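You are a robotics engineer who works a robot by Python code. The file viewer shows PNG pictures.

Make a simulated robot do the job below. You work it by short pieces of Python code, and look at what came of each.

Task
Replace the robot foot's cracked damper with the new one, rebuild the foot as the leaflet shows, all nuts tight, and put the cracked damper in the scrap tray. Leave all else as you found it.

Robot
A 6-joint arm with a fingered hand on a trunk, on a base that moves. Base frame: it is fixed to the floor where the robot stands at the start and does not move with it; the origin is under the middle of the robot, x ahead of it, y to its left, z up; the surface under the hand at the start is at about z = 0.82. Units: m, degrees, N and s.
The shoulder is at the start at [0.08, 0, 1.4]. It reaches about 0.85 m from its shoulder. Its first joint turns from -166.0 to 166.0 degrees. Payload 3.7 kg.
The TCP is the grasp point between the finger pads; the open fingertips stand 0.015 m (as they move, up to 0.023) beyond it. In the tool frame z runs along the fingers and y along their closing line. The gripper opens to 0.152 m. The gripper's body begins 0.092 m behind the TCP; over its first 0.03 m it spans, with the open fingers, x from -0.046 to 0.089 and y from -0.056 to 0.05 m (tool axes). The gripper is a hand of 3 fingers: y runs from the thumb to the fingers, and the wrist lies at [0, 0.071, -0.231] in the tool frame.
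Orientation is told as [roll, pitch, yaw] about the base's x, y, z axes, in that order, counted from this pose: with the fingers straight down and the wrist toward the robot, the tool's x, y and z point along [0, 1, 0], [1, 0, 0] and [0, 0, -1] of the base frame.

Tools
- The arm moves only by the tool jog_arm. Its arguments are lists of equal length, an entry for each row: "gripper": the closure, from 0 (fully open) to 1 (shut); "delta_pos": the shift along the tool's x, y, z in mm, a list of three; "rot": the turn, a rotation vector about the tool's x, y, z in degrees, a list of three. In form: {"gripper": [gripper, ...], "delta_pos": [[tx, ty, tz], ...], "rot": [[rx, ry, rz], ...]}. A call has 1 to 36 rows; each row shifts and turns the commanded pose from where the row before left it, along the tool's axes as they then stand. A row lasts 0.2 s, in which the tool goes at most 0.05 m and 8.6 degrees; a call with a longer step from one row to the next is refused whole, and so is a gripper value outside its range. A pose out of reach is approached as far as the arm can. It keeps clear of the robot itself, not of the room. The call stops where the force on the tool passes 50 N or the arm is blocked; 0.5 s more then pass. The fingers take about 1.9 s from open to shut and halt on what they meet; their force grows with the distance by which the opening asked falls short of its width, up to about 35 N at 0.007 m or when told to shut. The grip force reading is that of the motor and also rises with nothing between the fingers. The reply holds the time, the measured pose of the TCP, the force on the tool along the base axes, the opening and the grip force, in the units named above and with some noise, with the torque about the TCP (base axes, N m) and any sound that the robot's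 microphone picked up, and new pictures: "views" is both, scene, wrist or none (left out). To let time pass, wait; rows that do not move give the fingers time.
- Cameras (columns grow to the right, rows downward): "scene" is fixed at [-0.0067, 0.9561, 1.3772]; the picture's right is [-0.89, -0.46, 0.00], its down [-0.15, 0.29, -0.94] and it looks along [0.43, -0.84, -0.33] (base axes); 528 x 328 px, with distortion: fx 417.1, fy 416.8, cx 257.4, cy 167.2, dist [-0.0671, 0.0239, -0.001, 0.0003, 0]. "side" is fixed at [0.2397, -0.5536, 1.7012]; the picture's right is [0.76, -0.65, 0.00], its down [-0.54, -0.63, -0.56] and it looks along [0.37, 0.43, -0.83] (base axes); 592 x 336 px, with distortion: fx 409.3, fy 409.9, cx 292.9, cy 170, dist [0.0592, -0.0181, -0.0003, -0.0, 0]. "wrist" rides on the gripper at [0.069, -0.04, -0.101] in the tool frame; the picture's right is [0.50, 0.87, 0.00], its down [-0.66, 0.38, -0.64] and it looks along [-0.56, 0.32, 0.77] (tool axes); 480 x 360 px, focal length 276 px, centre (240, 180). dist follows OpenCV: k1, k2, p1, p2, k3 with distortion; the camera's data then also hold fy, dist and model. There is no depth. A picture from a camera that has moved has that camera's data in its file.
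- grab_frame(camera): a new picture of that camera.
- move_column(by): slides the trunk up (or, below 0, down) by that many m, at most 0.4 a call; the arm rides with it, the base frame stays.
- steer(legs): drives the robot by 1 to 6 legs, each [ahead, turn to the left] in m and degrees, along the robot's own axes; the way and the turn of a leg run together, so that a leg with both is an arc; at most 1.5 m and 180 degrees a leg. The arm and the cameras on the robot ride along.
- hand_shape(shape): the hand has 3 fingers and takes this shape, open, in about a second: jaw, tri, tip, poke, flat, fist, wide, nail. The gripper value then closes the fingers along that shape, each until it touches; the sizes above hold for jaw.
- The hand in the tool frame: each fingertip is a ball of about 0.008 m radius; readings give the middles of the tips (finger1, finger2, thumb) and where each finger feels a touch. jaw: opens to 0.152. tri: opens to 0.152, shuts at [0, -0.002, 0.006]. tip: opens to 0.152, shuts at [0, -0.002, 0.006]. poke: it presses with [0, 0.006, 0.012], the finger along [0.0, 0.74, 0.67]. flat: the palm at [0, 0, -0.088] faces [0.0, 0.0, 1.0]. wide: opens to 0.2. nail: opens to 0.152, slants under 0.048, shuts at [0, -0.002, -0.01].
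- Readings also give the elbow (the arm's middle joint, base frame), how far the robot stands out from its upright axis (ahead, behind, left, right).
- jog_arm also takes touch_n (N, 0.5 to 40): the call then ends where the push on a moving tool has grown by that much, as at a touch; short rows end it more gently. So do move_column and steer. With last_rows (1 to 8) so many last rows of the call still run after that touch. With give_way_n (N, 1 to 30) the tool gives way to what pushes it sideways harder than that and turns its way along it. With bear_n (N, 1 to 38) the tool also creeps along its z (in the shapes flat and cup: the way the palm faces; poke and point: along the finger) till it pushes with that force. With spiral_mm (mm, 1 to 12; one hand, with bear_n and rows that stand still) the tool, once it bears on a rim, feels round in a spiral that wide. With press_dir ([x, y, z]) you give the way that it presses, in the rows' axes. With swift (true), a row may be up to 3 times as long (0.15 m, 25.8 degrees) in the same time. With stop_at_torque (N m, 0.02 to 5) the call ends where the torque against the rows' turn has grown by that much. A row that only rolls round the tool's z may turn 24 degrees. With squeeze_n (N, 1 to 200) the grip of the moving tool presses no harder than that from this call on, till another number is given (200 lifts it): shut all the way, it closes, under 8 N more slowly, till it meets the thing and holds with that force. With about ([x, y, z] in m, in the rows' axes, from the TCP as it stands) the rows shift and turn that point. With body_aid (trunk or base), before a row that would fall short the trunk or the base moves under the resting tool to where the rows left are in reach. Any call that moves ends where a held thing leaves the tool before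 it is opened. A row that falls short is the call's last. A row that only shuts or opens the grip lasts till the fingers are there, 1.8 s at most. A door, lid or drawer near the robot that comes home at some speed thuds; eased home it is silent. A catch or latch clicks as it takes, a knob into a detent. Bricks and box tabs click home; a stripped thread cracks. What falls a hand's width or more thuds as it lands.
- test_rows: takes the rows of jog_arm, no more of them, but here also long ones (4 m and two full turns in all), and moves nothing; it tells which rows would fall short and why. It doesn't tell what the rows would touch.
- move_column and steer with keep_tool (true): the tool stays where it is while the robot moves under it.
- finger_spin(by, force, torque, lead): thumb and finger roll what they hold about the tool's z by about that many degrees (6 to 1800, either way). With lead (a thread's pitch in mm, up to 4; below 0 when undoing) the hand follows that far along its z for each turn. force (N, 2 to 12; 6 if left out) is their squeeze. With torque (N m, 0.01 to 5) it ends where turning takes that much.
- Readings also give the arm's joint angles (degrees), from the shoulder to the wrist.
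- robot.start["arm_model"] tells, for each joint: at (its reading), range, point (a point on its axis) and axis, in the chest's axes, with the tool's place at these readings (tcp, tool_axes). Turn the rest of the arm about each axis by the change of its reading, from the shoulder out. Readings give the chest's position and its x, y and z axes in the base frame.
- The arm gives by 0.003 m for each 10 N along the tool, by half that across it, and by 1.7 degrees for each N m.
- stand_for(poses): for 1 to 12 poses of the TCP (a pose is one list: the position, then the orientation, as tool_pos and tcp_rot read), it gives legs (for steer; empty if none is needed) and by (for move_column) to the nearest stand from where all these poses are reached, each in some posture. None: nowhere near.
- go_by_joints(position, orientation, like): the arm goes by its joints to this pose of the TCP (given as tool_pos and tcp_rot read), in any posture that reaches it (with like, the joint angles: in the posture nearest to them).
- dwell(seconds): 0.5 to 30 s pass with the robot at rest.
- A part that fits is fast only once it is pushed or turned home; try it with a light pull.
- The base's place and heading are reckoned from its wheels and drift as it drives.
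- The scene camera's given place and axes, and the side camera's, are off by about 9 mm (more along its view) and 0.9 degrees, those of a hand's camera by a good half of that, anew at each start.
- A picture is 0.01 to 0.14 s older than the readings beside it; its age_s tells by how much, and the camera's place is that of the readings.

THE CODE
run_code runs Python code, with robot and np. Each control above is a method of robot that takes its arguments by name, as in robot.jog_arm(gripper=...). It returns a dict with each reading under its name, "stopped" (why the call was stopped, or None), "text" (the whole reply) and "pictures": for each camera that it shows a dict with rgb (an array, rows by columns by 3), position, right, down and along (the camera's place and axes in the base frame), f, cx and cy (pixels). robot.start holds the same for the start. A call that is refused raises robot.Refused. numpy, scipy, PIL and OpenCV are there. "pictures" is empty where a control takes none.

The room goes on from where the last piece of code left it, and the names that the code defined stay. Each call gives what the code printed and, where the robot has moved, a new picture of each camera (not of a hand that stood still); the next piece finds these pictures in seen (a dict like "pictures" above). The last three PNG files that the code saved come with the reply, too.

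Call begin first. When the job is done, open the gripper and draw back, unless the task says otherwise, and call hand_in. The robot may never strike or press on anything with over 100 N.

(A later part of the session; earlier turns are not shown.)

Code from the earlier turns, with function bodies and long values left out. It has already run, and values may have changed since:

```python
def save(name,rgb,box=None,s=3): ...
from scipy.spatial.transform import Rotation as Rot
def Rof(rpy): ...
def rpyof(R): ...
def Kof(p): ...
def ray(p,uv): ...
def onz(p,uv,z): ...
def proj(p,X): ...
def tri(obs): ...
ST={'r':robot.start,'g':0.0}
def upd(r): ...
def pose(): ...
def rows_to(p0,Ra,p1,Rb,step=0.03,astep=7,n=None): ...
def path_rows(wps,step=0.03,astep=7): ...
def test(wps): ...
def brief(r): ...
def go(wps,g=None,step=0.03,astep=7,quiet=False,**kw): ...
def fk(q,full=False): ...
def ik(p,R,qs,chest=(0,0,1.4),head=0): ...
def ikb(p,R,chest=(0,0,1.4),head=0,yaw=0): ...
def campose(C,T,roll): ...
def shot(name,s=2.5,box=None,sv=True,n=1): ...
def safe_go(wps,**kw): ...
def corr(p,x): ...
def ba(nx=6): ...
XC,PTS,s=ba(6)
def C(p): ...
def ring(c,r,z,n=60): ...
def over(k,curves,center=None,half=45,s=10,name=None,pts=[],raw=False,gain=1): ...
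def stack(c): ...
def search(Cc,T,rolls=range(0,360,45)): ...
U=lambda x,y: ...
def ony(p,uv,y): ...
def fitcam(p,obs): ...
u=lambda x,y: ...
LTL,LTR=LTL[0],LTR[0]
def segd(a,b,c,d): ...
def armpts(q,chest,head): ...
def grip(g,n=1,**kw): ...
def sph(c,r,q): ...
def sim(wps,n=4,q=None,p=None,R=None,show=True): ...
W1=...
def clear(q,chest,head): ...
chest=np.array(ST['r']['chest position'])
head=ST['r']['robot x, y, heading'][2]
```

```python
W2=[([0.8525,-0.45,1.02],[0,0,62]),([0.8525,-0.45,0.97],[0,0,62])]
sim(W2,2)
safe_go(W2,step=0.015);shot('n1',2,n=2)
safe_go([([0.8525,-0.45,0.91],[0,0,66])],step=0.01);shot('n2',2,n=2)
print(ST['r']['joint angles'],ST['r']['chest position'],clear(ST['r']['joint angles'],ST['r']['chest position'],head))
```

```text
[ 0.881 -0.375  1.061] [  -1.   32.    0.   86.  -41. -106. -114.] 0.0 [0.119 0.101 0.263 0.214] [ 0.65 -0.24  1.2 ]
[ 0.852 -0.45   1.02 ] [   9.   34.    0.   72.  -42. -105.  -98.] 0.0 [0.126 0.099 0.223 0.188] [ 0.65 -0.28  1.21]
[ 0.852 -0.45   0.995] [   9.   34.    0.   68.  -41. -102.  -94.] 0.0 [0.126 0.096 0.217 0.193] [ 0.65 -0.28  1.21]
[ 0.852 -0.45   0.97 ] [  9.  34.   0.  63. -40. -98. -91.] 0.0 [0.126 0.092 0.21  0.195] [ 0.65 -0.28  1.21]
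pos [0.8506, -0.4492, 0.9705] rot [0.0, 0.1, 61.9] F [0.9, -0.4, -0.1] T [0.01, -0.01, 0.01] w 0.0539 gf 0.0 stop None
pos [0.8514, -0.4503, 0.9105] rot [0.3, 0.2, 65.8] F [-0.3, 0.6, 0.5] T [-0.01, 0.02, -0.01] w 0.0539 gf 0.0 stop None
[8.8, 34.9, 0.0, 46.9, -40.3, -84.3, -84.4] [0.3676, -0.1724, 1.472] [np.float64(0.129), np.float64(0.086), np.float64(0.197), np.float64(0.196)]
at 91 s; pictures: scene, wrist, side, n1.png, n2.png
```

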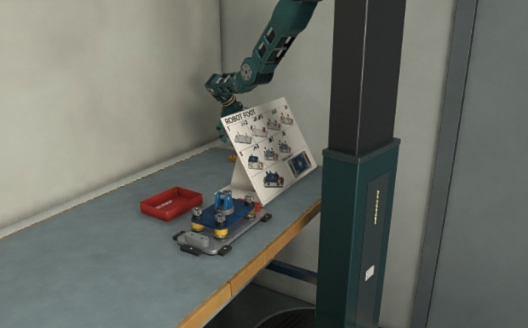

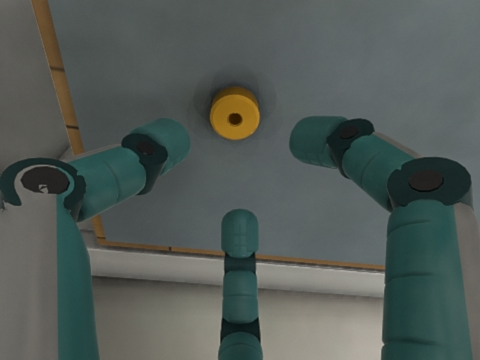

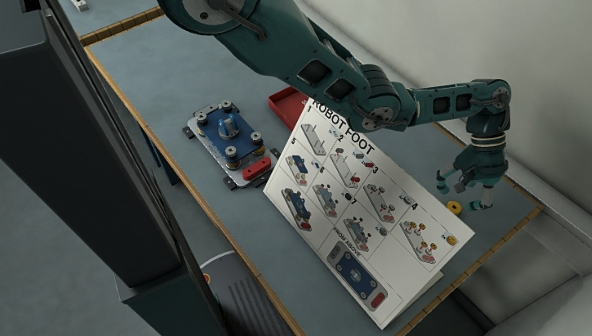

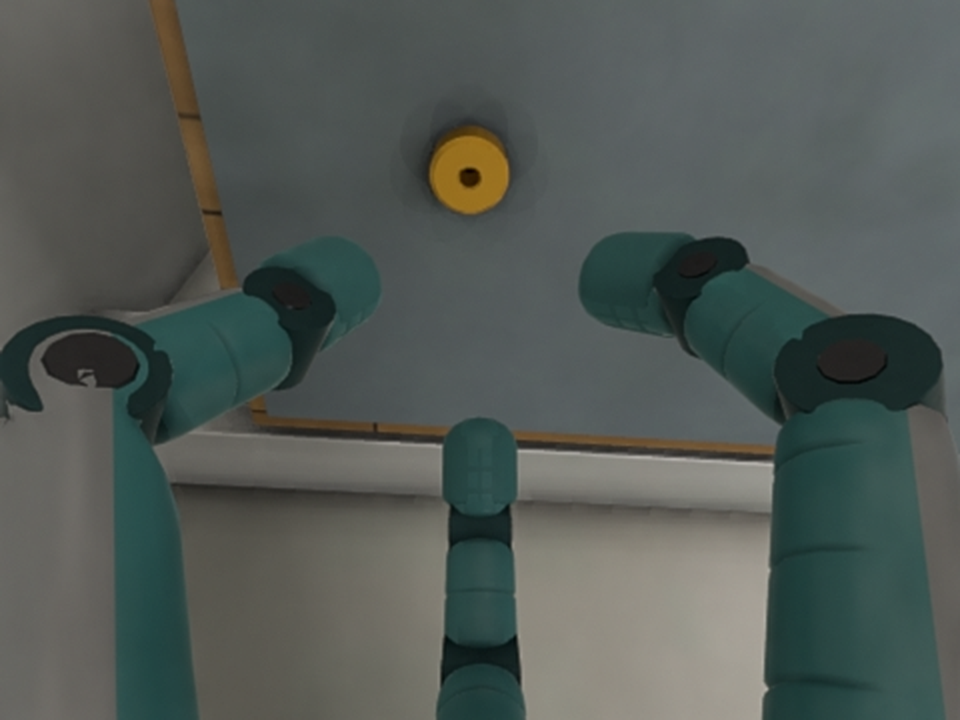

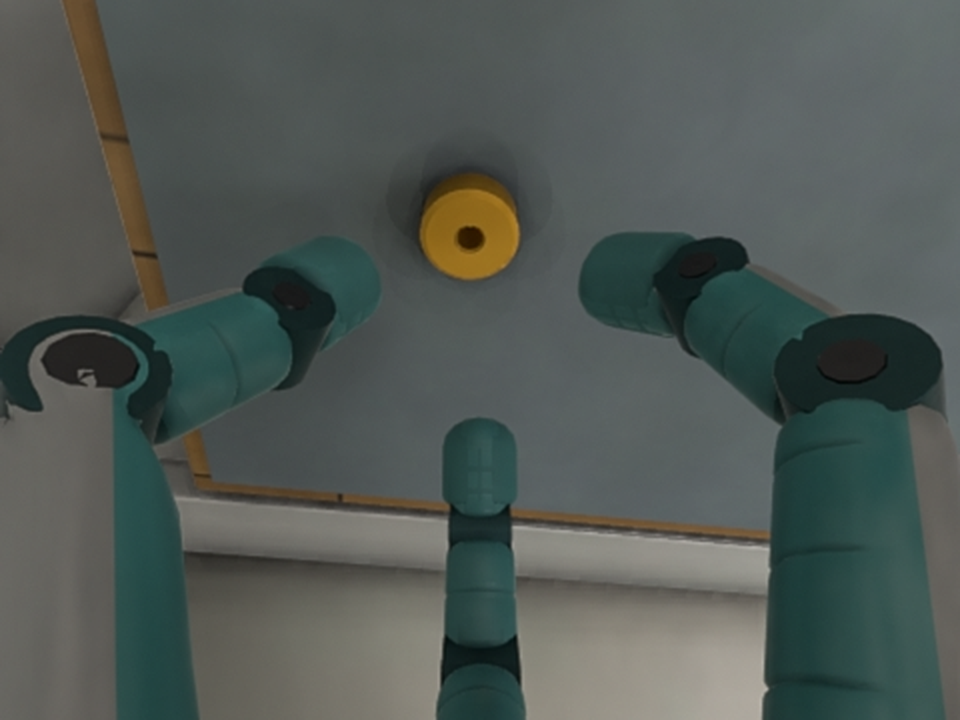

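```python
print(tri([(C('n1'),(469.7/2,177/2)),(C('n2'),(470.3/2,237.5/2))]))
N2=onz(C('n2'),(470.3/2,237.5/2),0.839);print(N2,onz(C('n1'),(469.7/2,177/2),0.839))
over('n2',[ring(N2,0.0175,0.839),ring(N2,0.0175,0.82),ring(N2,0.0045,0.839)],N2,35,12,'a.png')
for yaw in (88,92,96,100):
    q,e=ik([N2[0],N2[1],0.836],Rof([0,0,yaw]),[10,30,0,50,-40,-70,-80],ST['r']['chest position'],head);print(yaw,q,e,np.array(clear(q,ST['r']['chest position'],head)))
```

```text
(array([ 0.8604, -0.4533,  0.8275]), [0.0012, 0.0012])
[ 0.855  -0.4549  0.839 ] [ 0.8555 -0.4521  0.839 ]
88 [ 10.  42.   0.  14. -50. -50. -81.] 1.6 [0.156 0.092 0.186 0.201]
92 [ 10.  39.   0.  21. -48. -50. -88.] 0.0 [0.143 0.081 0.185 0.203]
96 [ 10.  36.   0.  27. -46. -50. -95.] 0.0 [0.132 0.069 0.181 0.201]
100 [  11.   34.    0.   32.  -44.  -49. -101.] 0.0 [0.127 0.062 0.176 0.198]
at 91 s; pictures: a.png
```

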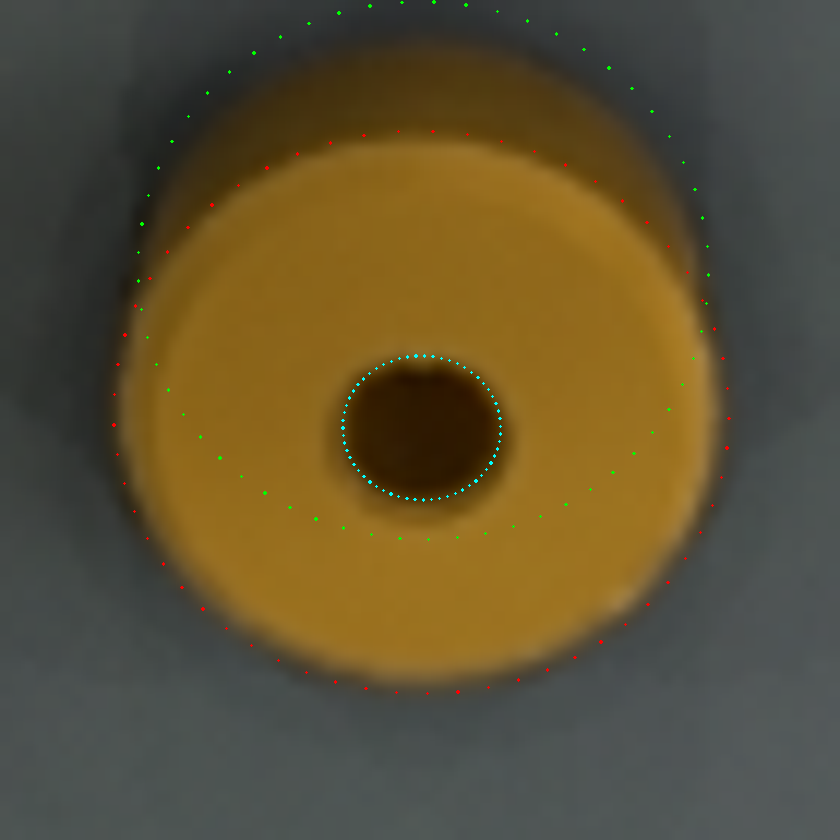

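```python
def settle(t=0.6): return upd(robot.dwell(seconds=t))
def yellow_hole(p,guess,r=12):
    q=C(p);uv=proj(q,guess)[0];x0,y0=int(uv[0]-r),int(uv[1]-r)
    g=q['rgb'][y0:y0+2*r,x0:x0+2*r].astype(float).mean(2)
    m=np.clip((np.median(g)*0.75-g),0,None)
    yy,xx=np.mgrid[:2*r,:2*r]
    return np.array([x0+.5+(m*xx).sum()/m.sum(),y0+.5+(m*yy).sum()/m.sum()])
settle();shot('n2b',sv=False,n=2)
safe_go([([0.856,-0.454,0.87],[0,0,80])],step=0.008);settle();shot('n3',2,n=2)
ob=[(C(k),yellow_hole(k,N2)) for k in ('n2b','n3')];print([o[1] for o in ob]);print(tri(ob),[onz(*o,0.837) for o in ob])
print(ST['r']['joint angles'],ST['r']['chest position'],clear(ST['r']['joint angles'],ST['r']['chest position'],head))
```

```text
pos [0.8573, -0.455, 0.8696] rot [0.0, -0.1, 80.3] F [0.1, -0.1, 0.0] T [0.0, -0.02, -0.03] w 0.0539 gf 0.2 stop None
[array([235.199 , 119.2871]), array([242.6276, 144.6623])]
(array([ 0.8537, -0.4552,  0.8426]), [0.0005, 0.0005]) [array([ 0.8561, -0.4548,  0.837 ]), array([ 0.8576, -0.4539,  0.837 ])]
[9.3, 36.1, 0.0, 35.3, -42.6, -66.7, -88.5] [0.3675, -0.1723, 1.472] [np.float64(0.132), np.float64(0.081), np.float64(0.198), np.float64(0.199)]
at 94 s; pictures: scene, wrist, side, n3.png
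```

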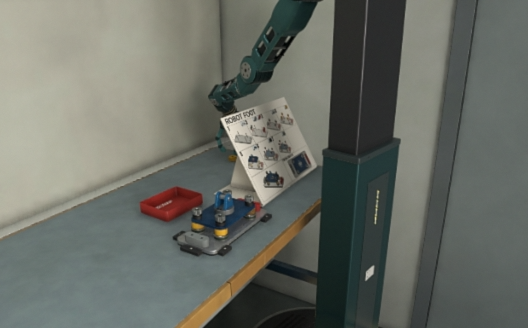

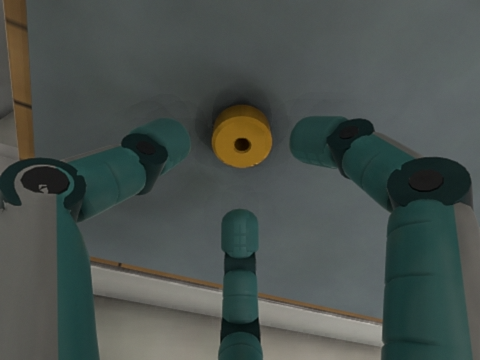

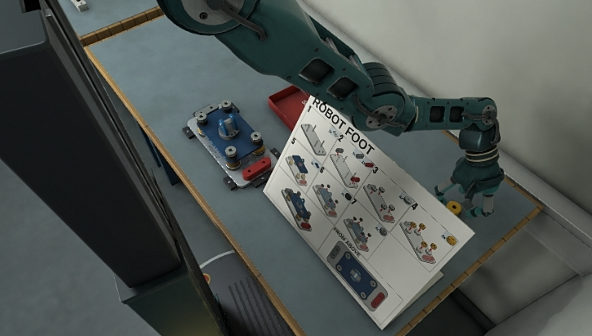

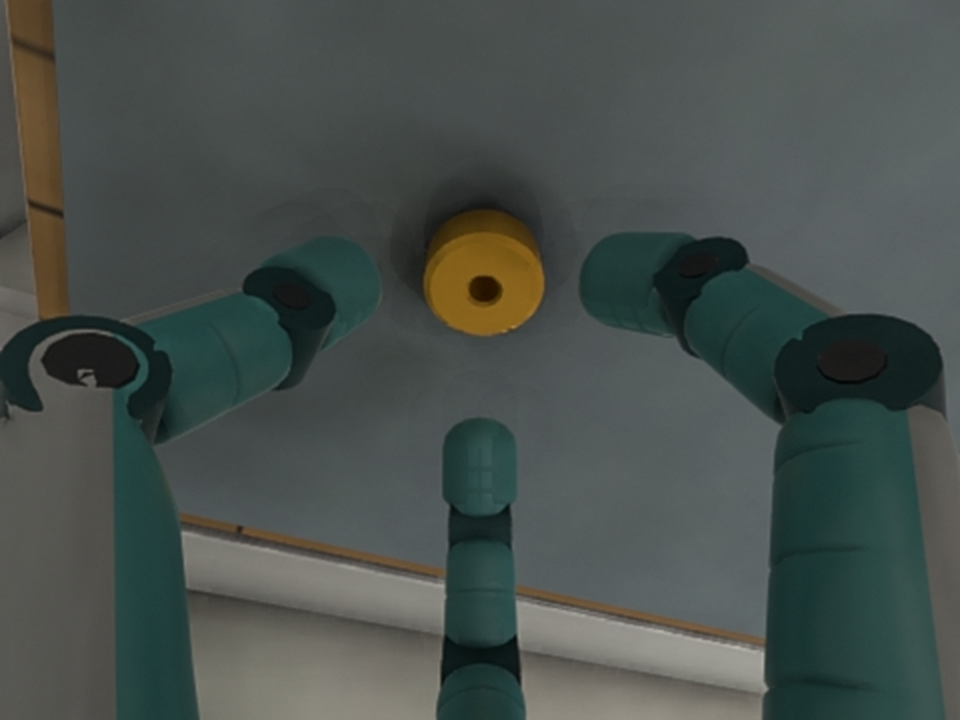

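```python
safe_go([([0.856,-0.4545,0.850],[0,0,89])],step=0.006)
r=go([([0.856,-0.4545,0.830],[0,0,97])],step=0.002,touch_n=3);print(r['text'])
print(clear(ST['r']['joint angles'],ST['r']['chest position'],head))
```

```text
pos [0.8563, -0.454, 0.8505] rot [0.0, 0.1, 89.5] F [-0.1, 0.9, 0.5] T [-0.02, -0.01, 0.05] w 0.0539 gf 0.1 stop None
pos [0.8569, -0.4534, 0.8367] rot [-0.1, 0.1, 95.2] F [0.8, 0.3, 1.7] T [0.03, -0.09, 0.0] w 0.0536 gf 0.1 stop stopped in row 10: the force on the tool changed by as much as was asked; the commanded pose now lies on the row's line, as far along as the tool got
time_s: 97.5
tool_pos: [0.8569, -0.4534, 0.8367]
tcp_rot: [-0.1, 0.1, 95.2]
force: [0.8, 0.3, 1.7]
ft_torque: [0.03, -0.09, 0.0]
width: 0.0536
grasp_force: 0.1
shape: tip
fingertips: [[0.0311, 0.0179, 0.0059], [-0.0295, 0.0173, 0.0051], [-0.0004, -0.0348, 0.0057]]
touch: [-, [-0.0282, 0.0176, 0.016], -]
joint angles: [10.1, 37.5, 0.0, 23.6, -47.3, -49.1, -91.9]
elbow: [0.6563, -0.2962, 1.2227]
joints allow a turn about the tool's z of: [0.0, -40.0]
trunk travel left (down, up): [-0.833, 0.007]
robot x, y, heading: [0.369, -0.1747, -15.0]
stands out: [0.6, 0.268, 0.304, 0.304]
chest position: [0.3666, -0.1735, 1.472]
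chest axes: [[0.9661, -0.258, 0.0003], [0.258, 0.9661, -0.0001], [-0.0003, 0.0002, 1.0]]
stopped in row 10: the force on the tool changed by as much as was asked; the commanded pose now lies on the row's line, as far along as the tool got
[np.float64(0.138), np.float64(0.074), np.float64(0.181), np.float64(0.201)]
at 98 s; pictures: scene, wrist, side
```

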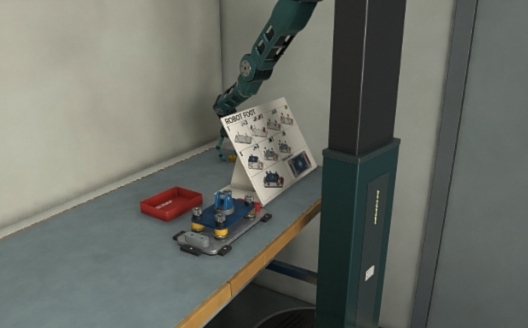

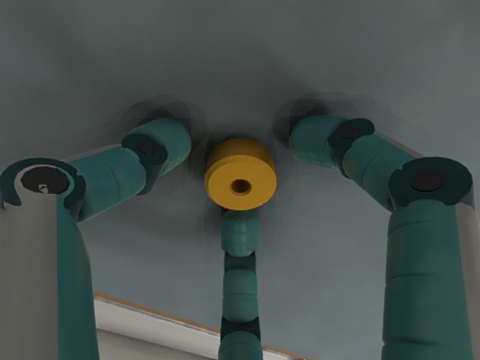

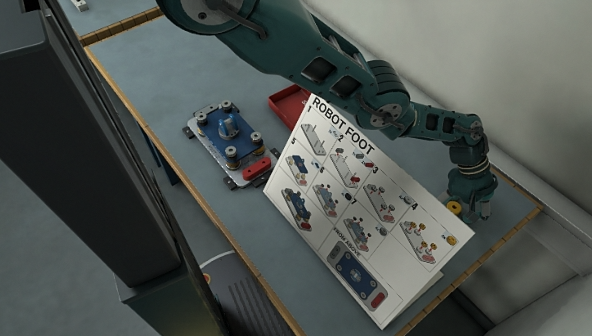

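```python
def rel(d=(0,0,0),rot=(0,0,0),n=1,g=None,**kw):
    # d in base frame, metres
    if g is not None: ST['g']=g
    p,R=pose()
    r=upd(robot.jog_arm(gripper=[ST['g']]*n,delta_pos=[(R.T@np.array(d)*1000/n).tolist()]*n,rot=[(np.array(rot)/n).tolist()]*n,**kw))
    return r
def info(r=None):
    r=r or ST['r'];brief(r);print('  tips',r['fingertips'],'touch',r.get('touch'),{k:r[k] for k in r if 'sound' in k or 'heard' in k})
rel((0,0,0.001))
r=grip(1.0,1,squeeze_n=12);info()
r=grip(1.0,3);info()
shot('g0',2)
go([([0.856,-0.4545,0.85],[0,0,89]),([0.856,-0.4545,0.87],[0,0,80])],step=0.005);info()
```

```text
pos [0.8566, -0.4531, 0.8366] rot [-0.1, 0.0, 95.7] F [0.0, -1.3, -0.9] T [-0.03, -0.01, -0.03] w 0.0299 gf 8.6 stop None
  tips [[0.0198, 0.0113, 0.0065], [-0.0189, 0.011, 0.0064], [0.0006, -0.0225, 0.0057]] touch [[0.0156, 0.0089, 0.0064], [-0.0137, 0.0083, 0.0064], [-0.0003, -0.016, 0.0063]] {}
pos [0.8567, -0.4533, 0.8362] rot [-0.1, 0.0, 95.7] F [-0.4, -1.0, -0.6] T [0.04, -0.01, -0.02] w 0.0304 gf 8.3 stop None
  tips [[0.0198, 0.0113, 0.0065], [-0.0189, 0.011, 0.0064], [0.0006, -0.0225, 0.0057]] touch [[0.0149, 0.0089, 0.0052], [-0.0141, 0.0084, 0.0058], [-0.0002, -0.0164, 0.0067]] {}
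pos [0.8561, -0.4543, 0.8707] rot [-0.1, 0.4, 79.8] F [0.2, -0.2, -0.4] T [0.05, 0.02, 0.02] w 0.0304 gf 7.9 stop None
pos [0.8561, -0.4543, 0.8707] rot [-0.1, 0.4, 79.8] F [0.2, -0.2, -0.4] T [0.05, 0.02, 0.02] w 0.0304 gf 7.9 stop None
  tips [[0.0198, 0.0113, 0.0065], [-0.0189, 0.011, 0.0064], [0.0006, -0.0225, 0.0057]] touch [[0.0147, 0.0085, 0.0047], [-0.0141, 0.0077, 0.0059], [0.0003, -0.0162, 0.0061]] {}
at 103 s; pictures: scene, wrist, side, g0.png
```

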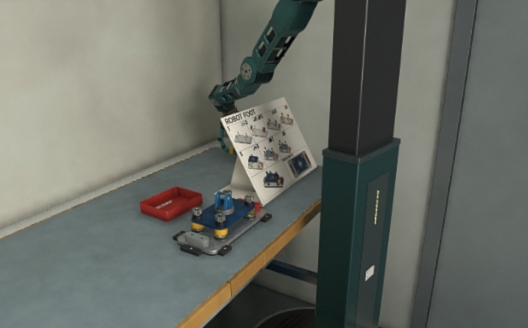

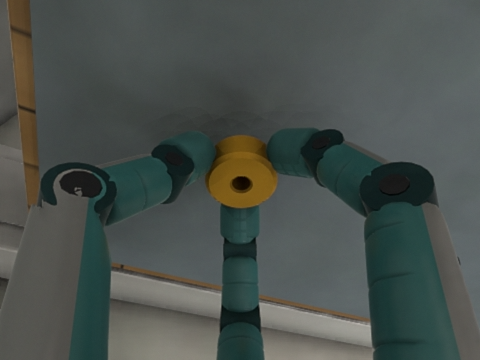

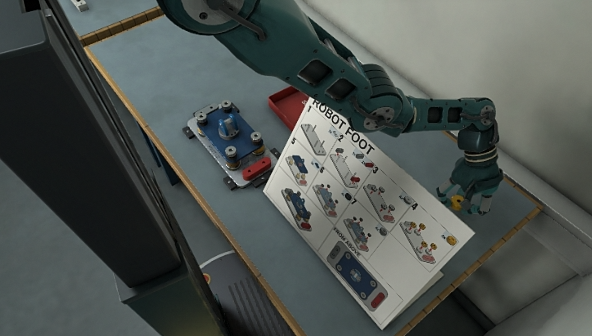

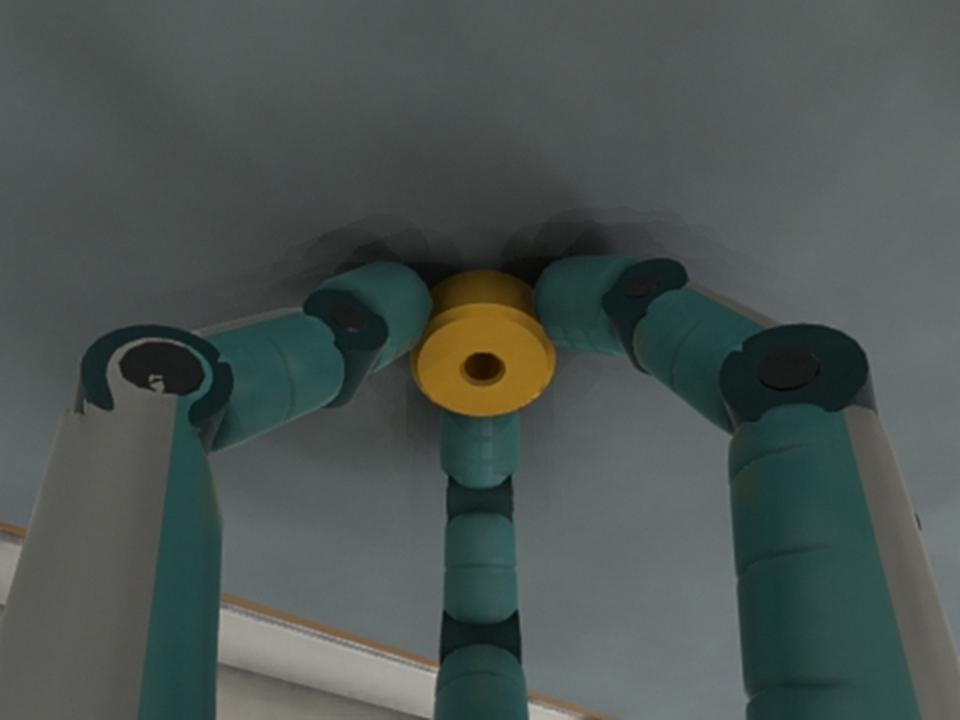

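```python
safe_go([([0.8525,-0.45,0.91],[0,0,66]),([0.8525,-0.45,0.97],[0,0,62]),([0.8525,-0.45,1.02],[0,0,62])],step=0.012)
safe_go([([0.91,-0.3,1.10],[0,0,105]),([0.92,-0.05,1.14],[0,0,140])],step=0.02)
safe_go([([0.80,0.18,1.16],[0,0,180]),([0.605,0.25,1.16],[0,0,200])],step=0.025);info()
```

```text
pos [0.8519, -0.4508, 1.0201] rot [0.0, -0.3, 62.0] F [-0.2, -0.4, 0.1] T [0.01, 0.03, -0.01] w 0.0298 gf 8.4 stop None
pos [0.9189, -0.0497, 1.1387] rot [0.3, -0.1, 140.1] F [-0.2, 0.8, 0.2] T [0.01, 0.02, 0.01] w 0.03 gf 8.6 stop None
pos [0.6075, 0.2506, 1.1607] rot [-0.1, -0.1, -160.4] F [0.1, 0.5, -0.3] T [0.02, 0.01, 0.02] w 0.0303 gf 8.5 stop None
pos [0.6075, 0.2506, 1.1607] rot [-0.1, -0.1, -160.4] F [0.1, 0.5, -0.3] T [0.02, 0.01, 0.02] w 0.0303 gf 8.5 stop None
  tips [[0.0197, 0.0124, 0.0046], [-0.0189, 0.011, 0.0064], [0.0006, -0.0225, 0.0057]] touch [[0.0152, 0.0091, 0.0048], [-0.0131, 0.0087, 0.0063], [-0.0011, -0.0159, 0.0064]] {}
at 116 s; pictures: scene, wrist, side
```

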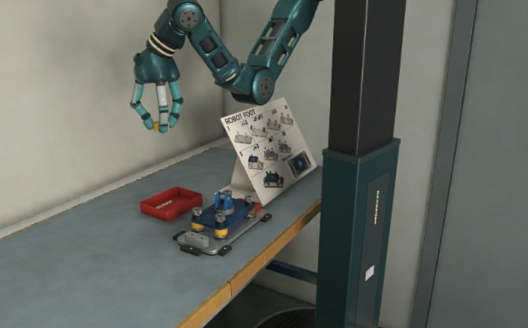

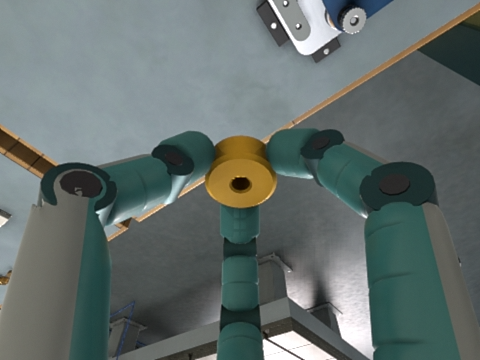

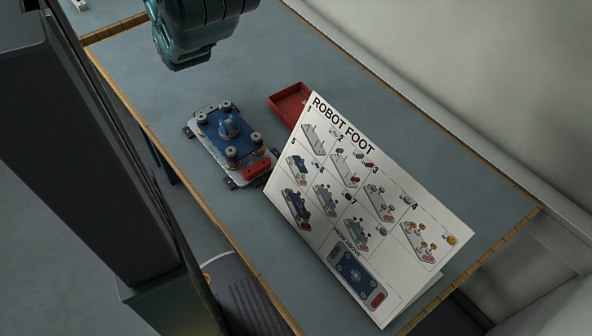

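```python
for ch in ((0.13,0.10,1.43),(0.13,0.10,1.47),(0.16,0.10,1.47)):
  print(ch)
  for p in ([0.524,0.0,0.85],[0.524,0.0,0.99],[0.53,0.143,0.99],[0.608,0.14,0.9],[0.76,0.03,0.84],[0.47,0.30,0.836],[0.66,0.3,0.836],[0.58,0.42,0.87]):
    print('  ',p,*[ik(p,Rof([0,0,yaw]),[0,20,0,80,-30,-70,-120],ch) for yaw in (130,150)])
```

```text
(0.13, 0.1, 1.43)
   [0.524, 0.0, 0.85] (array([  10.,   -4.,    0.,  101.,  -27.,  -66., -135.]), 0.0) (array([  14.,   -6.,    0.,  103.,  -12.,  -58., -162.]), 0.0)
   [0.524, 0.0, 0.99] (array([  10.,    1.,    0.,  126.,  -25.,  -94., -149.]), 0.0) (array([  14.,   -0.,    0.,  128.,  -10.,  -89., -168.]), 0.0)
   [0.53, 0.143, 0.99] (array([ -19.,    4.,    0.,  122.,  -39., -106., -129.]), 0.0) (array([ -17.,    1.,    0.,  126.,  -28.,  -97., -144.]), 0.0)
   [0.608, 0.14, 0.9] (array([ -15.,   11.,    0.,   92.,  -36.,  -85., -118.]), 0.0) (array([ -13.,    8.,    0.,   97.,  -27.,  -75., -137.]), 0.0)
   [0.76, 0.03, 0.84] (array([   2.,   48.,    0.,   14.,  -47.,  -40., -101.]), 9.1) (array([   4.,   48.,    0.,   13.,  -36.,  -29., -128.]), 0.5)
   [0.47, 0.3, 0.836] (array([-50.,   6.,   0.,  86., -40., -98., -83.]), 0.0) (array([-50.,   2.,   0.,  91., -39., -85., -99.]), 0.0)
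   [0.66, 0.3, 0.836] (array([-32.,  39.,   0.,  31., -43., -70., -83.]), 0.0) (array([ -31.,   31.,    0.,   47.,  -39.,  -62., -105.]), 0.0)
   [0.58, 0.42, 0.87] (array([-49.,  40.,   0.,  37., -40., -86., -75.]), 0.0) (array([-49.,  33.,   0.,  51., -40., -78., -95.]), 0.0)
(0.13, 0.1, 1.47)
   [0.524, 0.0, 0.85] (array([  10.,   -4.,    0.,   91.,  -29.,  -58., -131.]), 0.0) (array([  14.,   -6.,    0.,   93.,  -13.,  -49., -159.]), 0.0)
   [0.524, 0.0, 0.99] (array([  10.,   -2.,    0.,  120.,  -25.,  -86., -145.]), 0.0) (array([  14.,   -4.,    0.,  122.,  -10.,  -80., -166.]), 0.0)
   [0.53, 0.143, 0.99] (array([ -19.,    1.,    0.,  116.,  -38.,  -99., -123.]), 0.0) (array([ -17.,   -2.,    0.,  120.,  -28.,  -89., -140.]), 0.0)
   [0.608, 0.14, 0.9] (array([ -15.,   11.,    0.,   84.,  -37.,  -78., -113.]), 0.0) (array([ -13.,    8.,    0.,   88.,  -28.,  -67., -133.]), 0.0)
   [0.76, 0.03, 0.84] (array([  3.,  44.,   0.,  14., -53., -34., -94.]), 27.8) (array([   4.,   44.,    0.,   13.,  -44.,  -22., -118.]), 19.9)
   [0.47, 0.3, 0.836] (array([-50.,   7.,   0.,  75., -39., -90., -78.]), 0.0) (array([-50.,   3.,   0.,  81., -40., -78., -94.]), 0.0)
   [0.66, 0.3, 0.836] (array([-32.,  43.,   0.,  14., -48., -57., -71.]), 12.7) (array([-31.,  43.,   0.,  14., -51., -47., -86.]), 0.5)
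   [0.58, 0.42, 0.87] (array([-49.,  47.,   0.,  14., -42., -71., -63.]), 7.1) (array([-49.,  38.,   0.,  33., -43., -68., -85.]), 0.0)
(0.16, 0.1, 1.47)
   [0.524, 0.0, 0.85] (array([  11.,   -9.,    0.,   96.,  -29.,  -58., -132.]), 0.0) (array([  16.,  -11.,    0.,   98.,  -12.,  -49., -161.]), 0.0)
   [0.524, 0.0, 0.99] (array([  11.,   -7.,    0.,  125.,  -24.,  -86., -146.]), 0.0) (array([  16.,   -8.,    0.,  127.,   -9.,  -79., -168.]), 0.0)
   [0.53, 0.143, 0.99] (array([ -22.,   -3.,    0.,  121.,  -38., -101., -122.]), 0.0) (array([ -19.,   -7.,    0.,  125.,  -29.,  -90., -138.]), 0.0)
   [0.608, 0.14, 0.9] (array([ -16.,    6.,    0.,   90.,  -37.,  -80., -113.]), 0.0) (array([ -14.,    3.,    0.,   95.,  -28.,  -69., -133.]), 0.0)
   [0.76, 0.03, 0.84] (array([  2.,  43.,   0.,  14., -51., -37., -96.]), 10.1) (array([   4.,   43.,    0.,   13.,  -41.,  -25., -121.]), 1.7)
   [0.47, 0.3, 0.836] (array([-54.,   4.,   0.,  79., -39., -94., -75.]), 0.0) (array([-54.,  -0.,   0.,  84., -40., -82., -90.]), 0.0)
   [0.66, 0.3, 0.836] (array([-34.,  40.,   0.,  19., -46., -63., -73.]), 0.0) (array([-33.,  29.,   0.,  42., -43., -58., -97.]), 0.0)
   [0.58, 0.42, 0.87] (array([-52.,  40.,   0.,  27., -40., -80., -67.]), 0.0) (array([-52.,  31.,   0.,  46., -41., -75., -87.]), 0.0)
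at 116 s; pictures: none, as the robot has not moved
```

```python
r=upd(robot.steer(legs=[[-0.17,0]]));print(r['robot x, y, heading'],r['stopped'])
x,y,h=r['robot x, y, heading']
d=np.array([0.16-x,0.10-y]);hb=np.degrees(np.arctan2(-d[1],-d[0]));print(hb,np.linalg.norm(d))
r=upd(robot.steer(legs=[[0,hb-h],[-float(np.linalg.norm(d)),0],[0,-hb]]));print(r['text'])
```

```text
[0.2017, -0.1268, -14.7] None
-79.58181550688259 0.23060166955163183
time_s: 126.5
tool_pos: [0.2859, 0.574, 1.1603]
tcp_rot: [-0.1, 0.0, -145.8]
force: [0.5, -0.7, 0.7]
ft_torque: [-0.01, -0.04, 0.01]
width: 0.03
grasp_force: 9.4
shape: tip
fingertips: [[0.0203, 0.0114, 0.0053], [-0.0189, 0.011, 0.0064], [0.0001, -0.0209, 0.0055]]
touch: [[0.0139, 0.009, 0.0052], [-0.0138, 0.0071, 0.0055], [0.0001, -0.0163, 0.005]]
joint angles: [-92.0, 36.3, 0.0, 102.0, -35.0, -109.8, -143.2]
elbow: [0.2352, 0.3342, 1.218]
trunk travel left (down, up): [-0.833, 0.007]
robot x, y, heading: [0.1611, 0.1044, -0.5]
stands out: [0.268, 0.268, 0.523, 0.304]
chest position: [0.1611, 0.1044, 1.4726]
chest axes: [[1.0, -0.0081, 0.0], [0.0081, 1.0, -0.0002], [0.0, 0.0002, 1.0]]
at 126 s; pictures: scene, wrist, side
```

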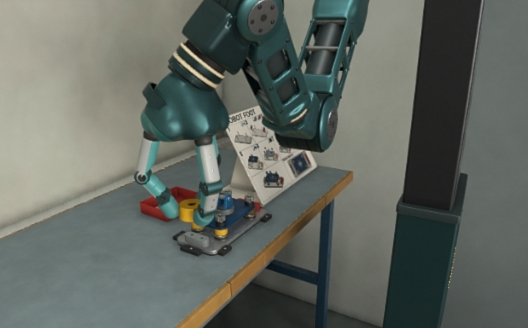

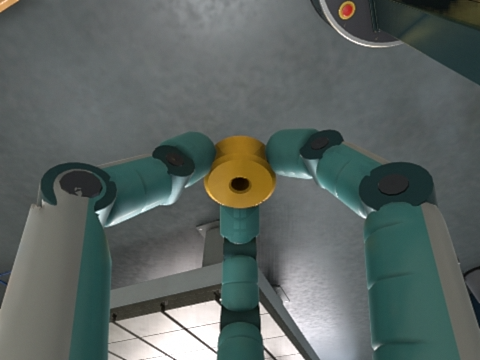

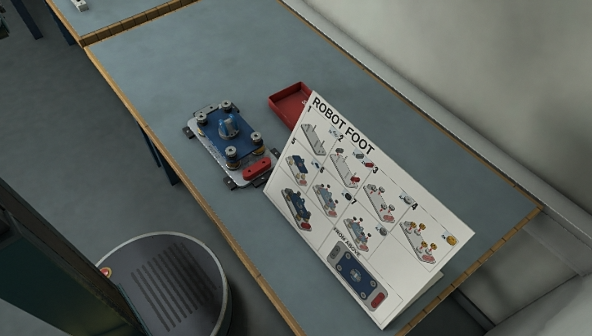

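```python
safe_go([([0.5,0.45,1.1],[0,0,180]),([0.66,0.26,1.02],[0,0,145])])
r=upd(robot.move_column(by=-0.05));brief(r)
def meanpose(n=2):
    rs=[settle(0.5) for i in range(n)]
    p=np.mean([r['tool_pos'] for r in rs],0);R=Rot.from_matrix([Rof(r['tcp_rot']) for r in rs]).mean().as_matrix()
    ST['r']=dict(rs[-1]);ST['r']['tool_pos']=p.round(5).tolist();ST['r']['tcp_rot']=rpyof(R).round(2).tolist()
    return p,R
def fine(P1,rpy,tol=0.0004,atol=0.25,it=4,verbose=False):
    R1=Rof(rpy)
    for i in range(it):
        p,R=meanpose(1 if i==0 else 2)
        e=np.array(P1)-p;a=np.degrees(Rot.from_matrix(R.T@R1).magnitude())
        if verbose: print('  err',(e*1000).round(2),round(a,2))
        if np.linalg.norm(e)<tol and a<atol: break
        go([(P1,rpy)],step=0.01,quiet=True)
    return e
safe_go([([0.72,0.22,0.87],[0,0,145])],step=0.02)
fine([0.72,0.22,0.845],[0,0,145],verbose=True)
r=go([([0.72,0.22,0.830],[0,0,145])],step=0.0015,touch_n=2.5);info()
```

```text
pos [0.6623, 0.2603, 1.0188] rot [-0.2, 0.1, 144.8] F [0.7, 1.2, -0.8] T [0.03, 0.02, 0.0] w 0.0297 gf 12.3 stop None
pos [0.6613, 0.26, 0.9697] rot [-0.2, 0.1, 144.8] F [-0.7, -0.3, -0.2] T [-0.03, -0.01, -0.01] w 0.0297 gf 12.0 stop None
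pos [0.7184, 0.2202, 0.8679] rot [0.2, -0.3, 145.3] F [0.3, 0.7, 0.0] T [0.06, 0.03, -0.01] w 0.0297 gf 12.1 stop None
  err [  2.   -0.4 -23.1] 0.41
  err [-0.95 -0.45 -0.6 ] 0.3
  err [-0.75 -0.1  -0.25] 0.2
  err [0.5  0.75 0.45] 0.25
pos [0.7201, 0.2198, 0.8353] rot [-0.2, 0.2, 145.0] F [0.7, -0.2, 0.8] T [0.03, 0.01, 0.01] w 0.0304 gf 12.2 stop stopped in row 9: the force on the tool changed by as much as was asked; the commanded pose now lies on the row's line, as far along as the tool got
pos [0.7201, 0.2198, 0.8353] rot [-0.2, 0.2, 145.0] F [0.7, -0.2, 0.8] T [0.03, 0.01, 0.01] w 0.0304 gf 12.2 stop stopped in row 9: the force on the tool changed by as much as was asked; the commanded pose now lies on the row's line, as far along as the tool got
  tips [[0.0202, 0.0113, 0.0055], [-0.0189, 0.011, 0.0064], [0.0001, -0.0209, 0.0055]] touch [[0.014, 0.0097, 0.0054], [-0.014, 0.0081, 0.0061], [-0.0002, -0.0165, 0.0057]] {}
at 143 s; pictures: scene, wrist, side
```

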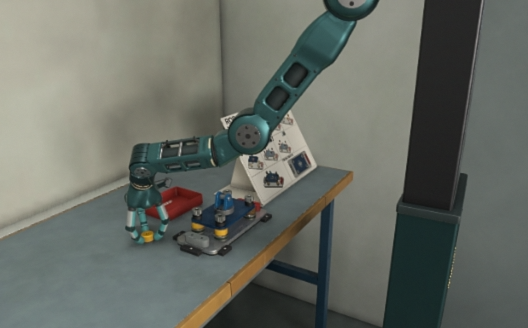

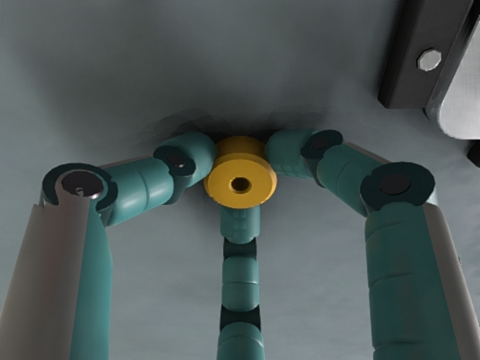

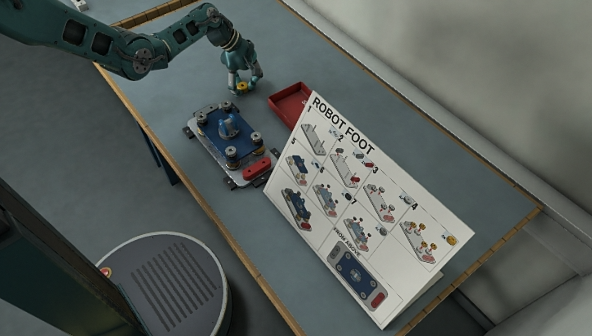

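```python
grip(0.68,2);PK={'new':np.array([0.7201,0.2198])}
safe_go([([0.72,0.22,0.90],[0,0,145])],step=0.015);settle();shot('new_p',sv=False)
safe_go([([0.68,0.18,0.99],[0,0,145])],g=0.3)
for k,(pp,rr) in {'h1':([0.55,0.05,0.98],[0,0,130]),'h2':([0.60,0.06,0.98],[0,0,160]),'h3':([0.50,0.04,0.98],[0,-10,110])}.items():
    safe_go([(pp,rr)]);settle(0.8);shot(k,2.5,n=2)
```

```text
pos [0.7218, 0.2192, 0.9] rot [0.1, -0.5, 145.0] F [-0.7, 0.2, 0.0] T [0.01, 0.04, 0.01] w 0.0502 gf 0.0 stop None
pos [0.6793, 0.1809, 0.9895] rot [-0.1, 0.3, 145.0] F [-0.1, 1.0, -1.3] T [-0.02, -0.01, 0.03] w 0.1031 gf 0.0 stop None
pos [0.5507, 0.0496, 0.9803] rot [-0.1, 0.1, 130.4] F [-0.6, -0.2, 0.6] T [-0.01, 0.02, 0.01] w 0.1032 gf 0.1 stop None
pos [0.5998, 0.06, 0.9789] rot [0.3, -0.2, 159.8] F [0.2, -0.1, -0.4] T [0.0, 0.04, -0.01] w 0.1032 gf 0.1 stop None
pos [0.5006, 0.0395, 0.9804] rot [0.0, -10.3, 109.6] F [-0.3, -0.3, 0.0] T [-0.01, 0.02, -0.01] w 0.1032 gf 0.1 stop None
at 156 s; pictures: scene, wrist, side, h1.png, h2.png, h3.png
```

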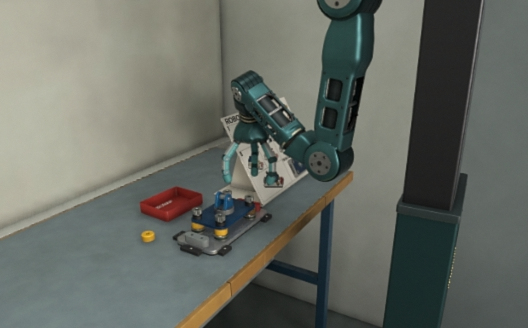

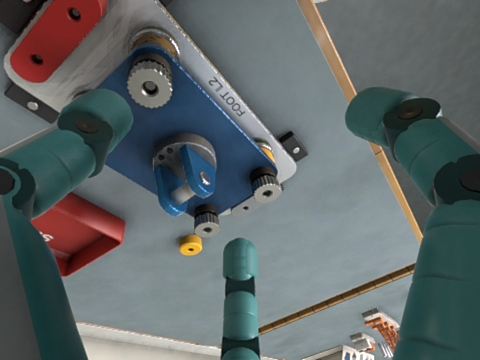

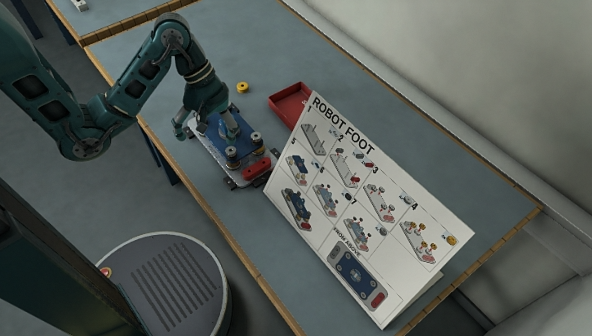

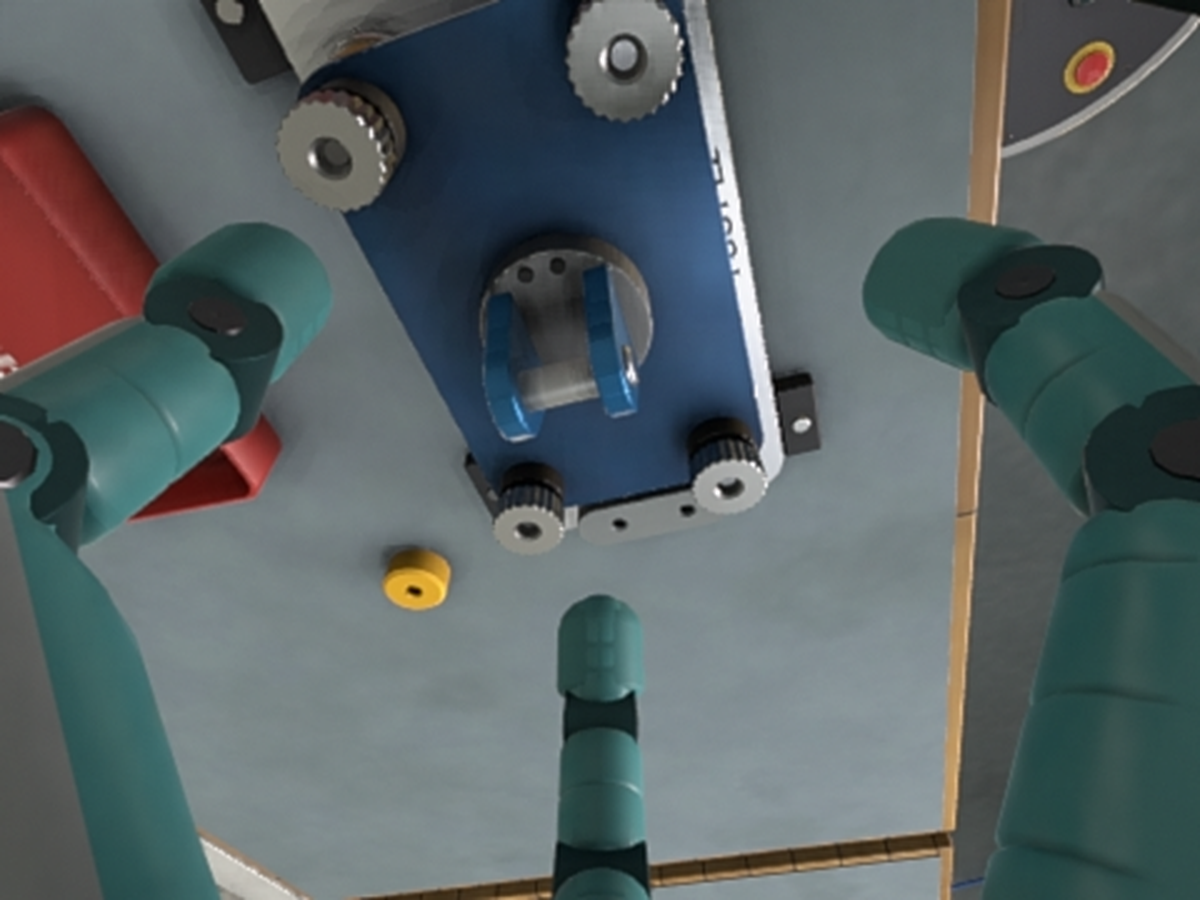

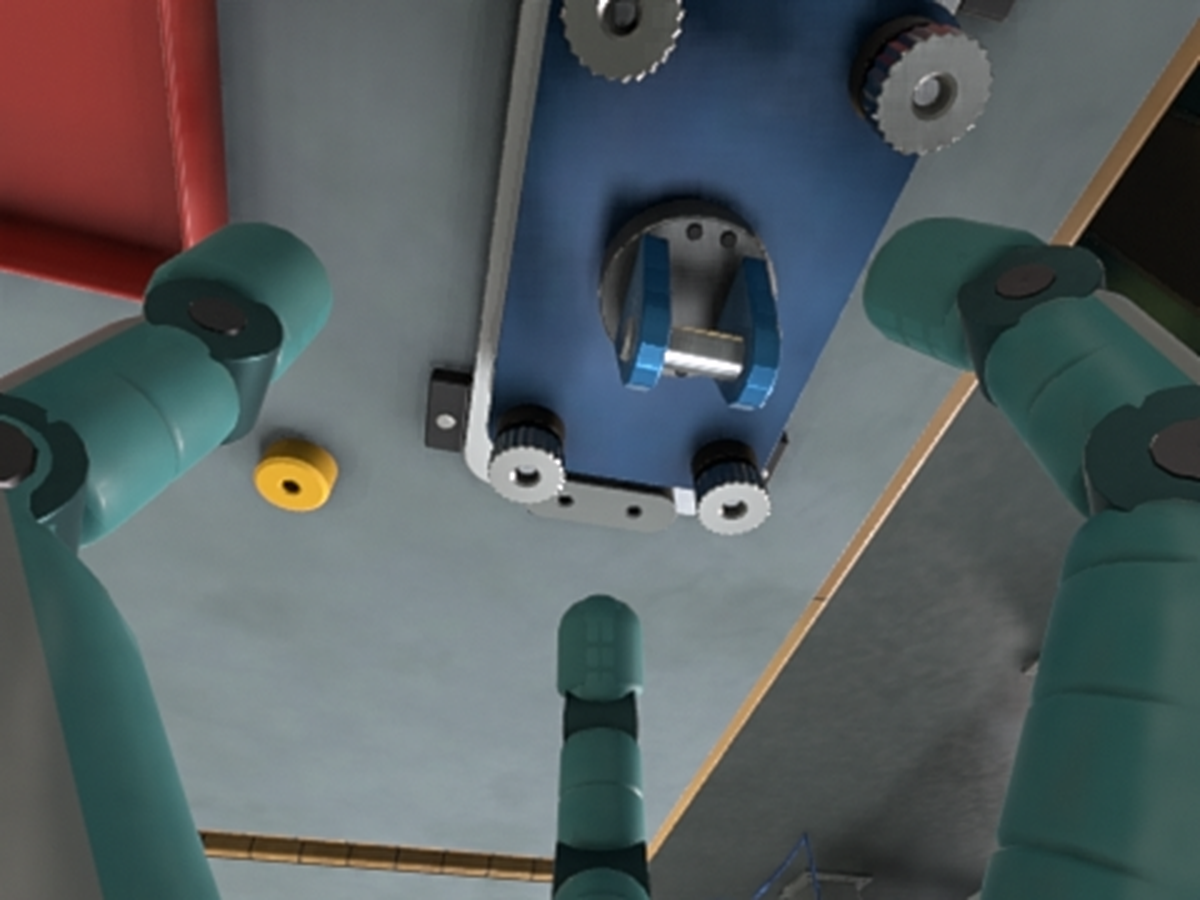

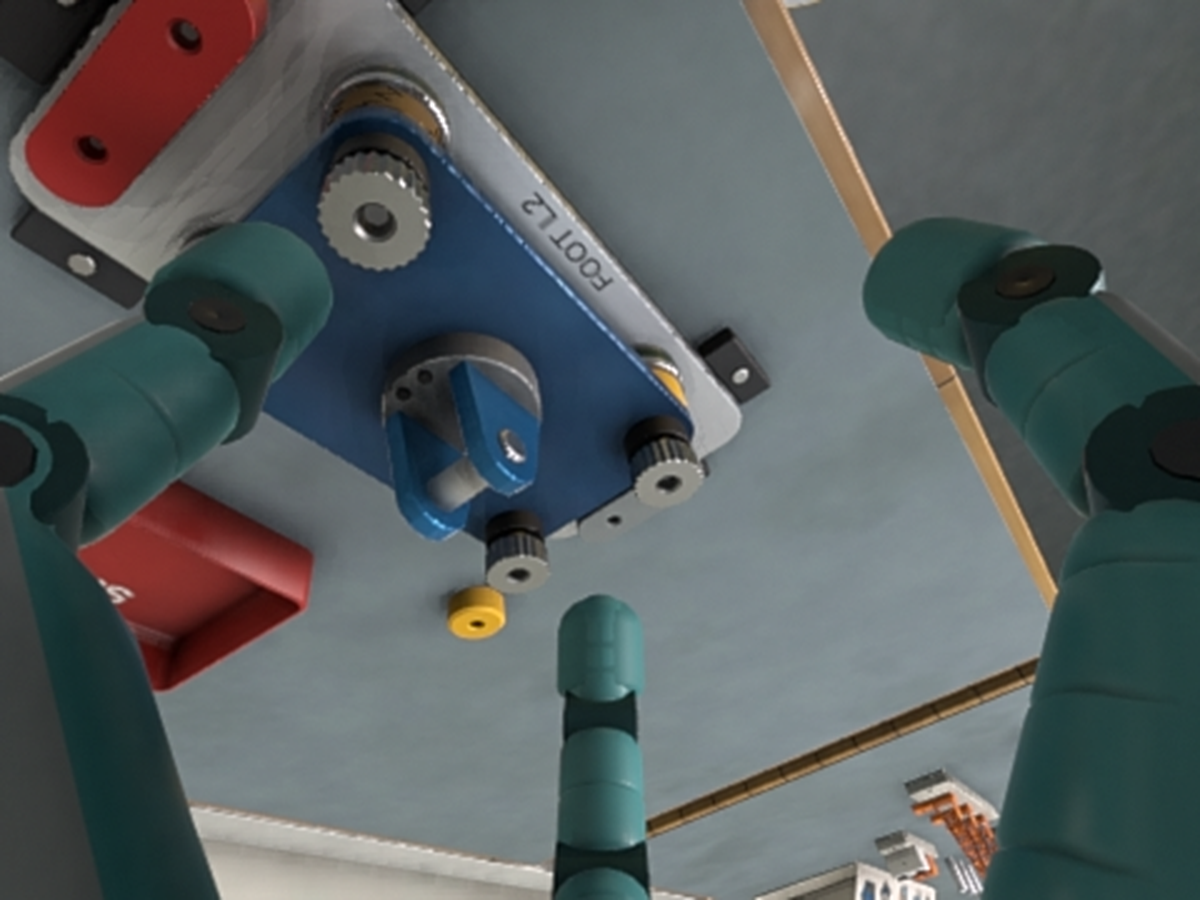

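```python
OB2={'h1':dict(FR=(331,158),NR=(624,57),FL=(528,531),NL=(730,489),cNL=(802,424),gF=(619,524),gN=(687,510),cFR=(229,10),new=(414,591),b1=(525,274),b2=(557,265),pin=(559,386)),
'h2':dict(FR=(621,13),NR=(933,95),FL=(526,477),NL=(734,511),cFL=(446,421),gF=(565,500),gN=(634,512),new=(291,487),b1=(695,232),b2=(729,240),pin=(702,353)),
'h3':dict(NR=(375,221),NL=(669,484),FL=(518,575),cNL=(741,376),cFR=(82,264),gF=(614,520),new=(477,624),b1=(403,393),b2=(426,376),pin=(456,485))}
P2={}
for n in ('NR','FR','NL','FL','cNL','cFR','gF','gN','new','b1','b2','pin'):
    X,e=tri([(C(k),np.array(d[n])/2.5) for k,d in OB2.items() if n in d]);P2[n]=X;print(n,X,e,((X-PTS[n])*1000).round(1) if n in PTS else '')
for n in ('NR','FR','NL','FL'):
    print(n,[onz(C(k),np.array(d[n])/2.5,0.8965)[:2] for k,d in OB2.items() if n in d])
```

```text
NR [0.528  0.0015 0.8978] [0.0007, 0.0005, 0.0012] [4.4 0.3 1.7]
FR [ 0.6053 -0.0029  0.8972] [0.0002, 0.0002] [ 4.2 -0.2  2.2]
NL [0.5353 0.1437 0.8981] [0.0004, 0.0001, 0.0004] [4.3 0.3 1.1]
FL [0.6126 0.14   0.8972] [0.0006, 0.0001, 0.0007] [ 4.5  0.8 -0. ]
cNL [0.5001 0.1799 0.832 ] [0.001, 0.001] [ 4.5 -0.8  1. ]
cFR [ 0.6397 -0.0392  0.8299] [0.0011, 0.0011] [ 5.3  0.9 -0. ]
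gF [0.5928 0.1938 0.8506] [0.0007, 0.0005, 0.0011] [ 4.6  0.8 -0.8]
gN [0.5604 0.1944 0.8516] [0.0002, 0.0002] [ 4.7 -0.2  0. ]
new [0.7228 0.2228 0.8329] [0.0009, 0.0005, 0.0013] 
b1 [0.5739 0.0475 0.8875] [0.0007, 0.0003, 0.001] 
b2 [0.5637 0.0482 0.8875] [0.0009, 0.0004, 0.0011] 
pin [0.5704 0.0677 0.9197] [0.0002, 0.0003, 0.0002] 
NR [array([0.5281, 0.0011]), array([0.5275, 0.0011]), array([0.5284, 0.003 ])]
FR [array([ 0.6056, -0.0026]), array([ 0.6052, -0.003 ])]
NL [array([0.5357, 0.1448]), array([0.5345, 0.1451]), array([0.536, 0.146])]
FL [array([0.613 , 0.1399]), array([0.6125, 0.1404]), array([0.6133, 0.1415])]
at 156 s; pictures: none, as the robot has not moved
```

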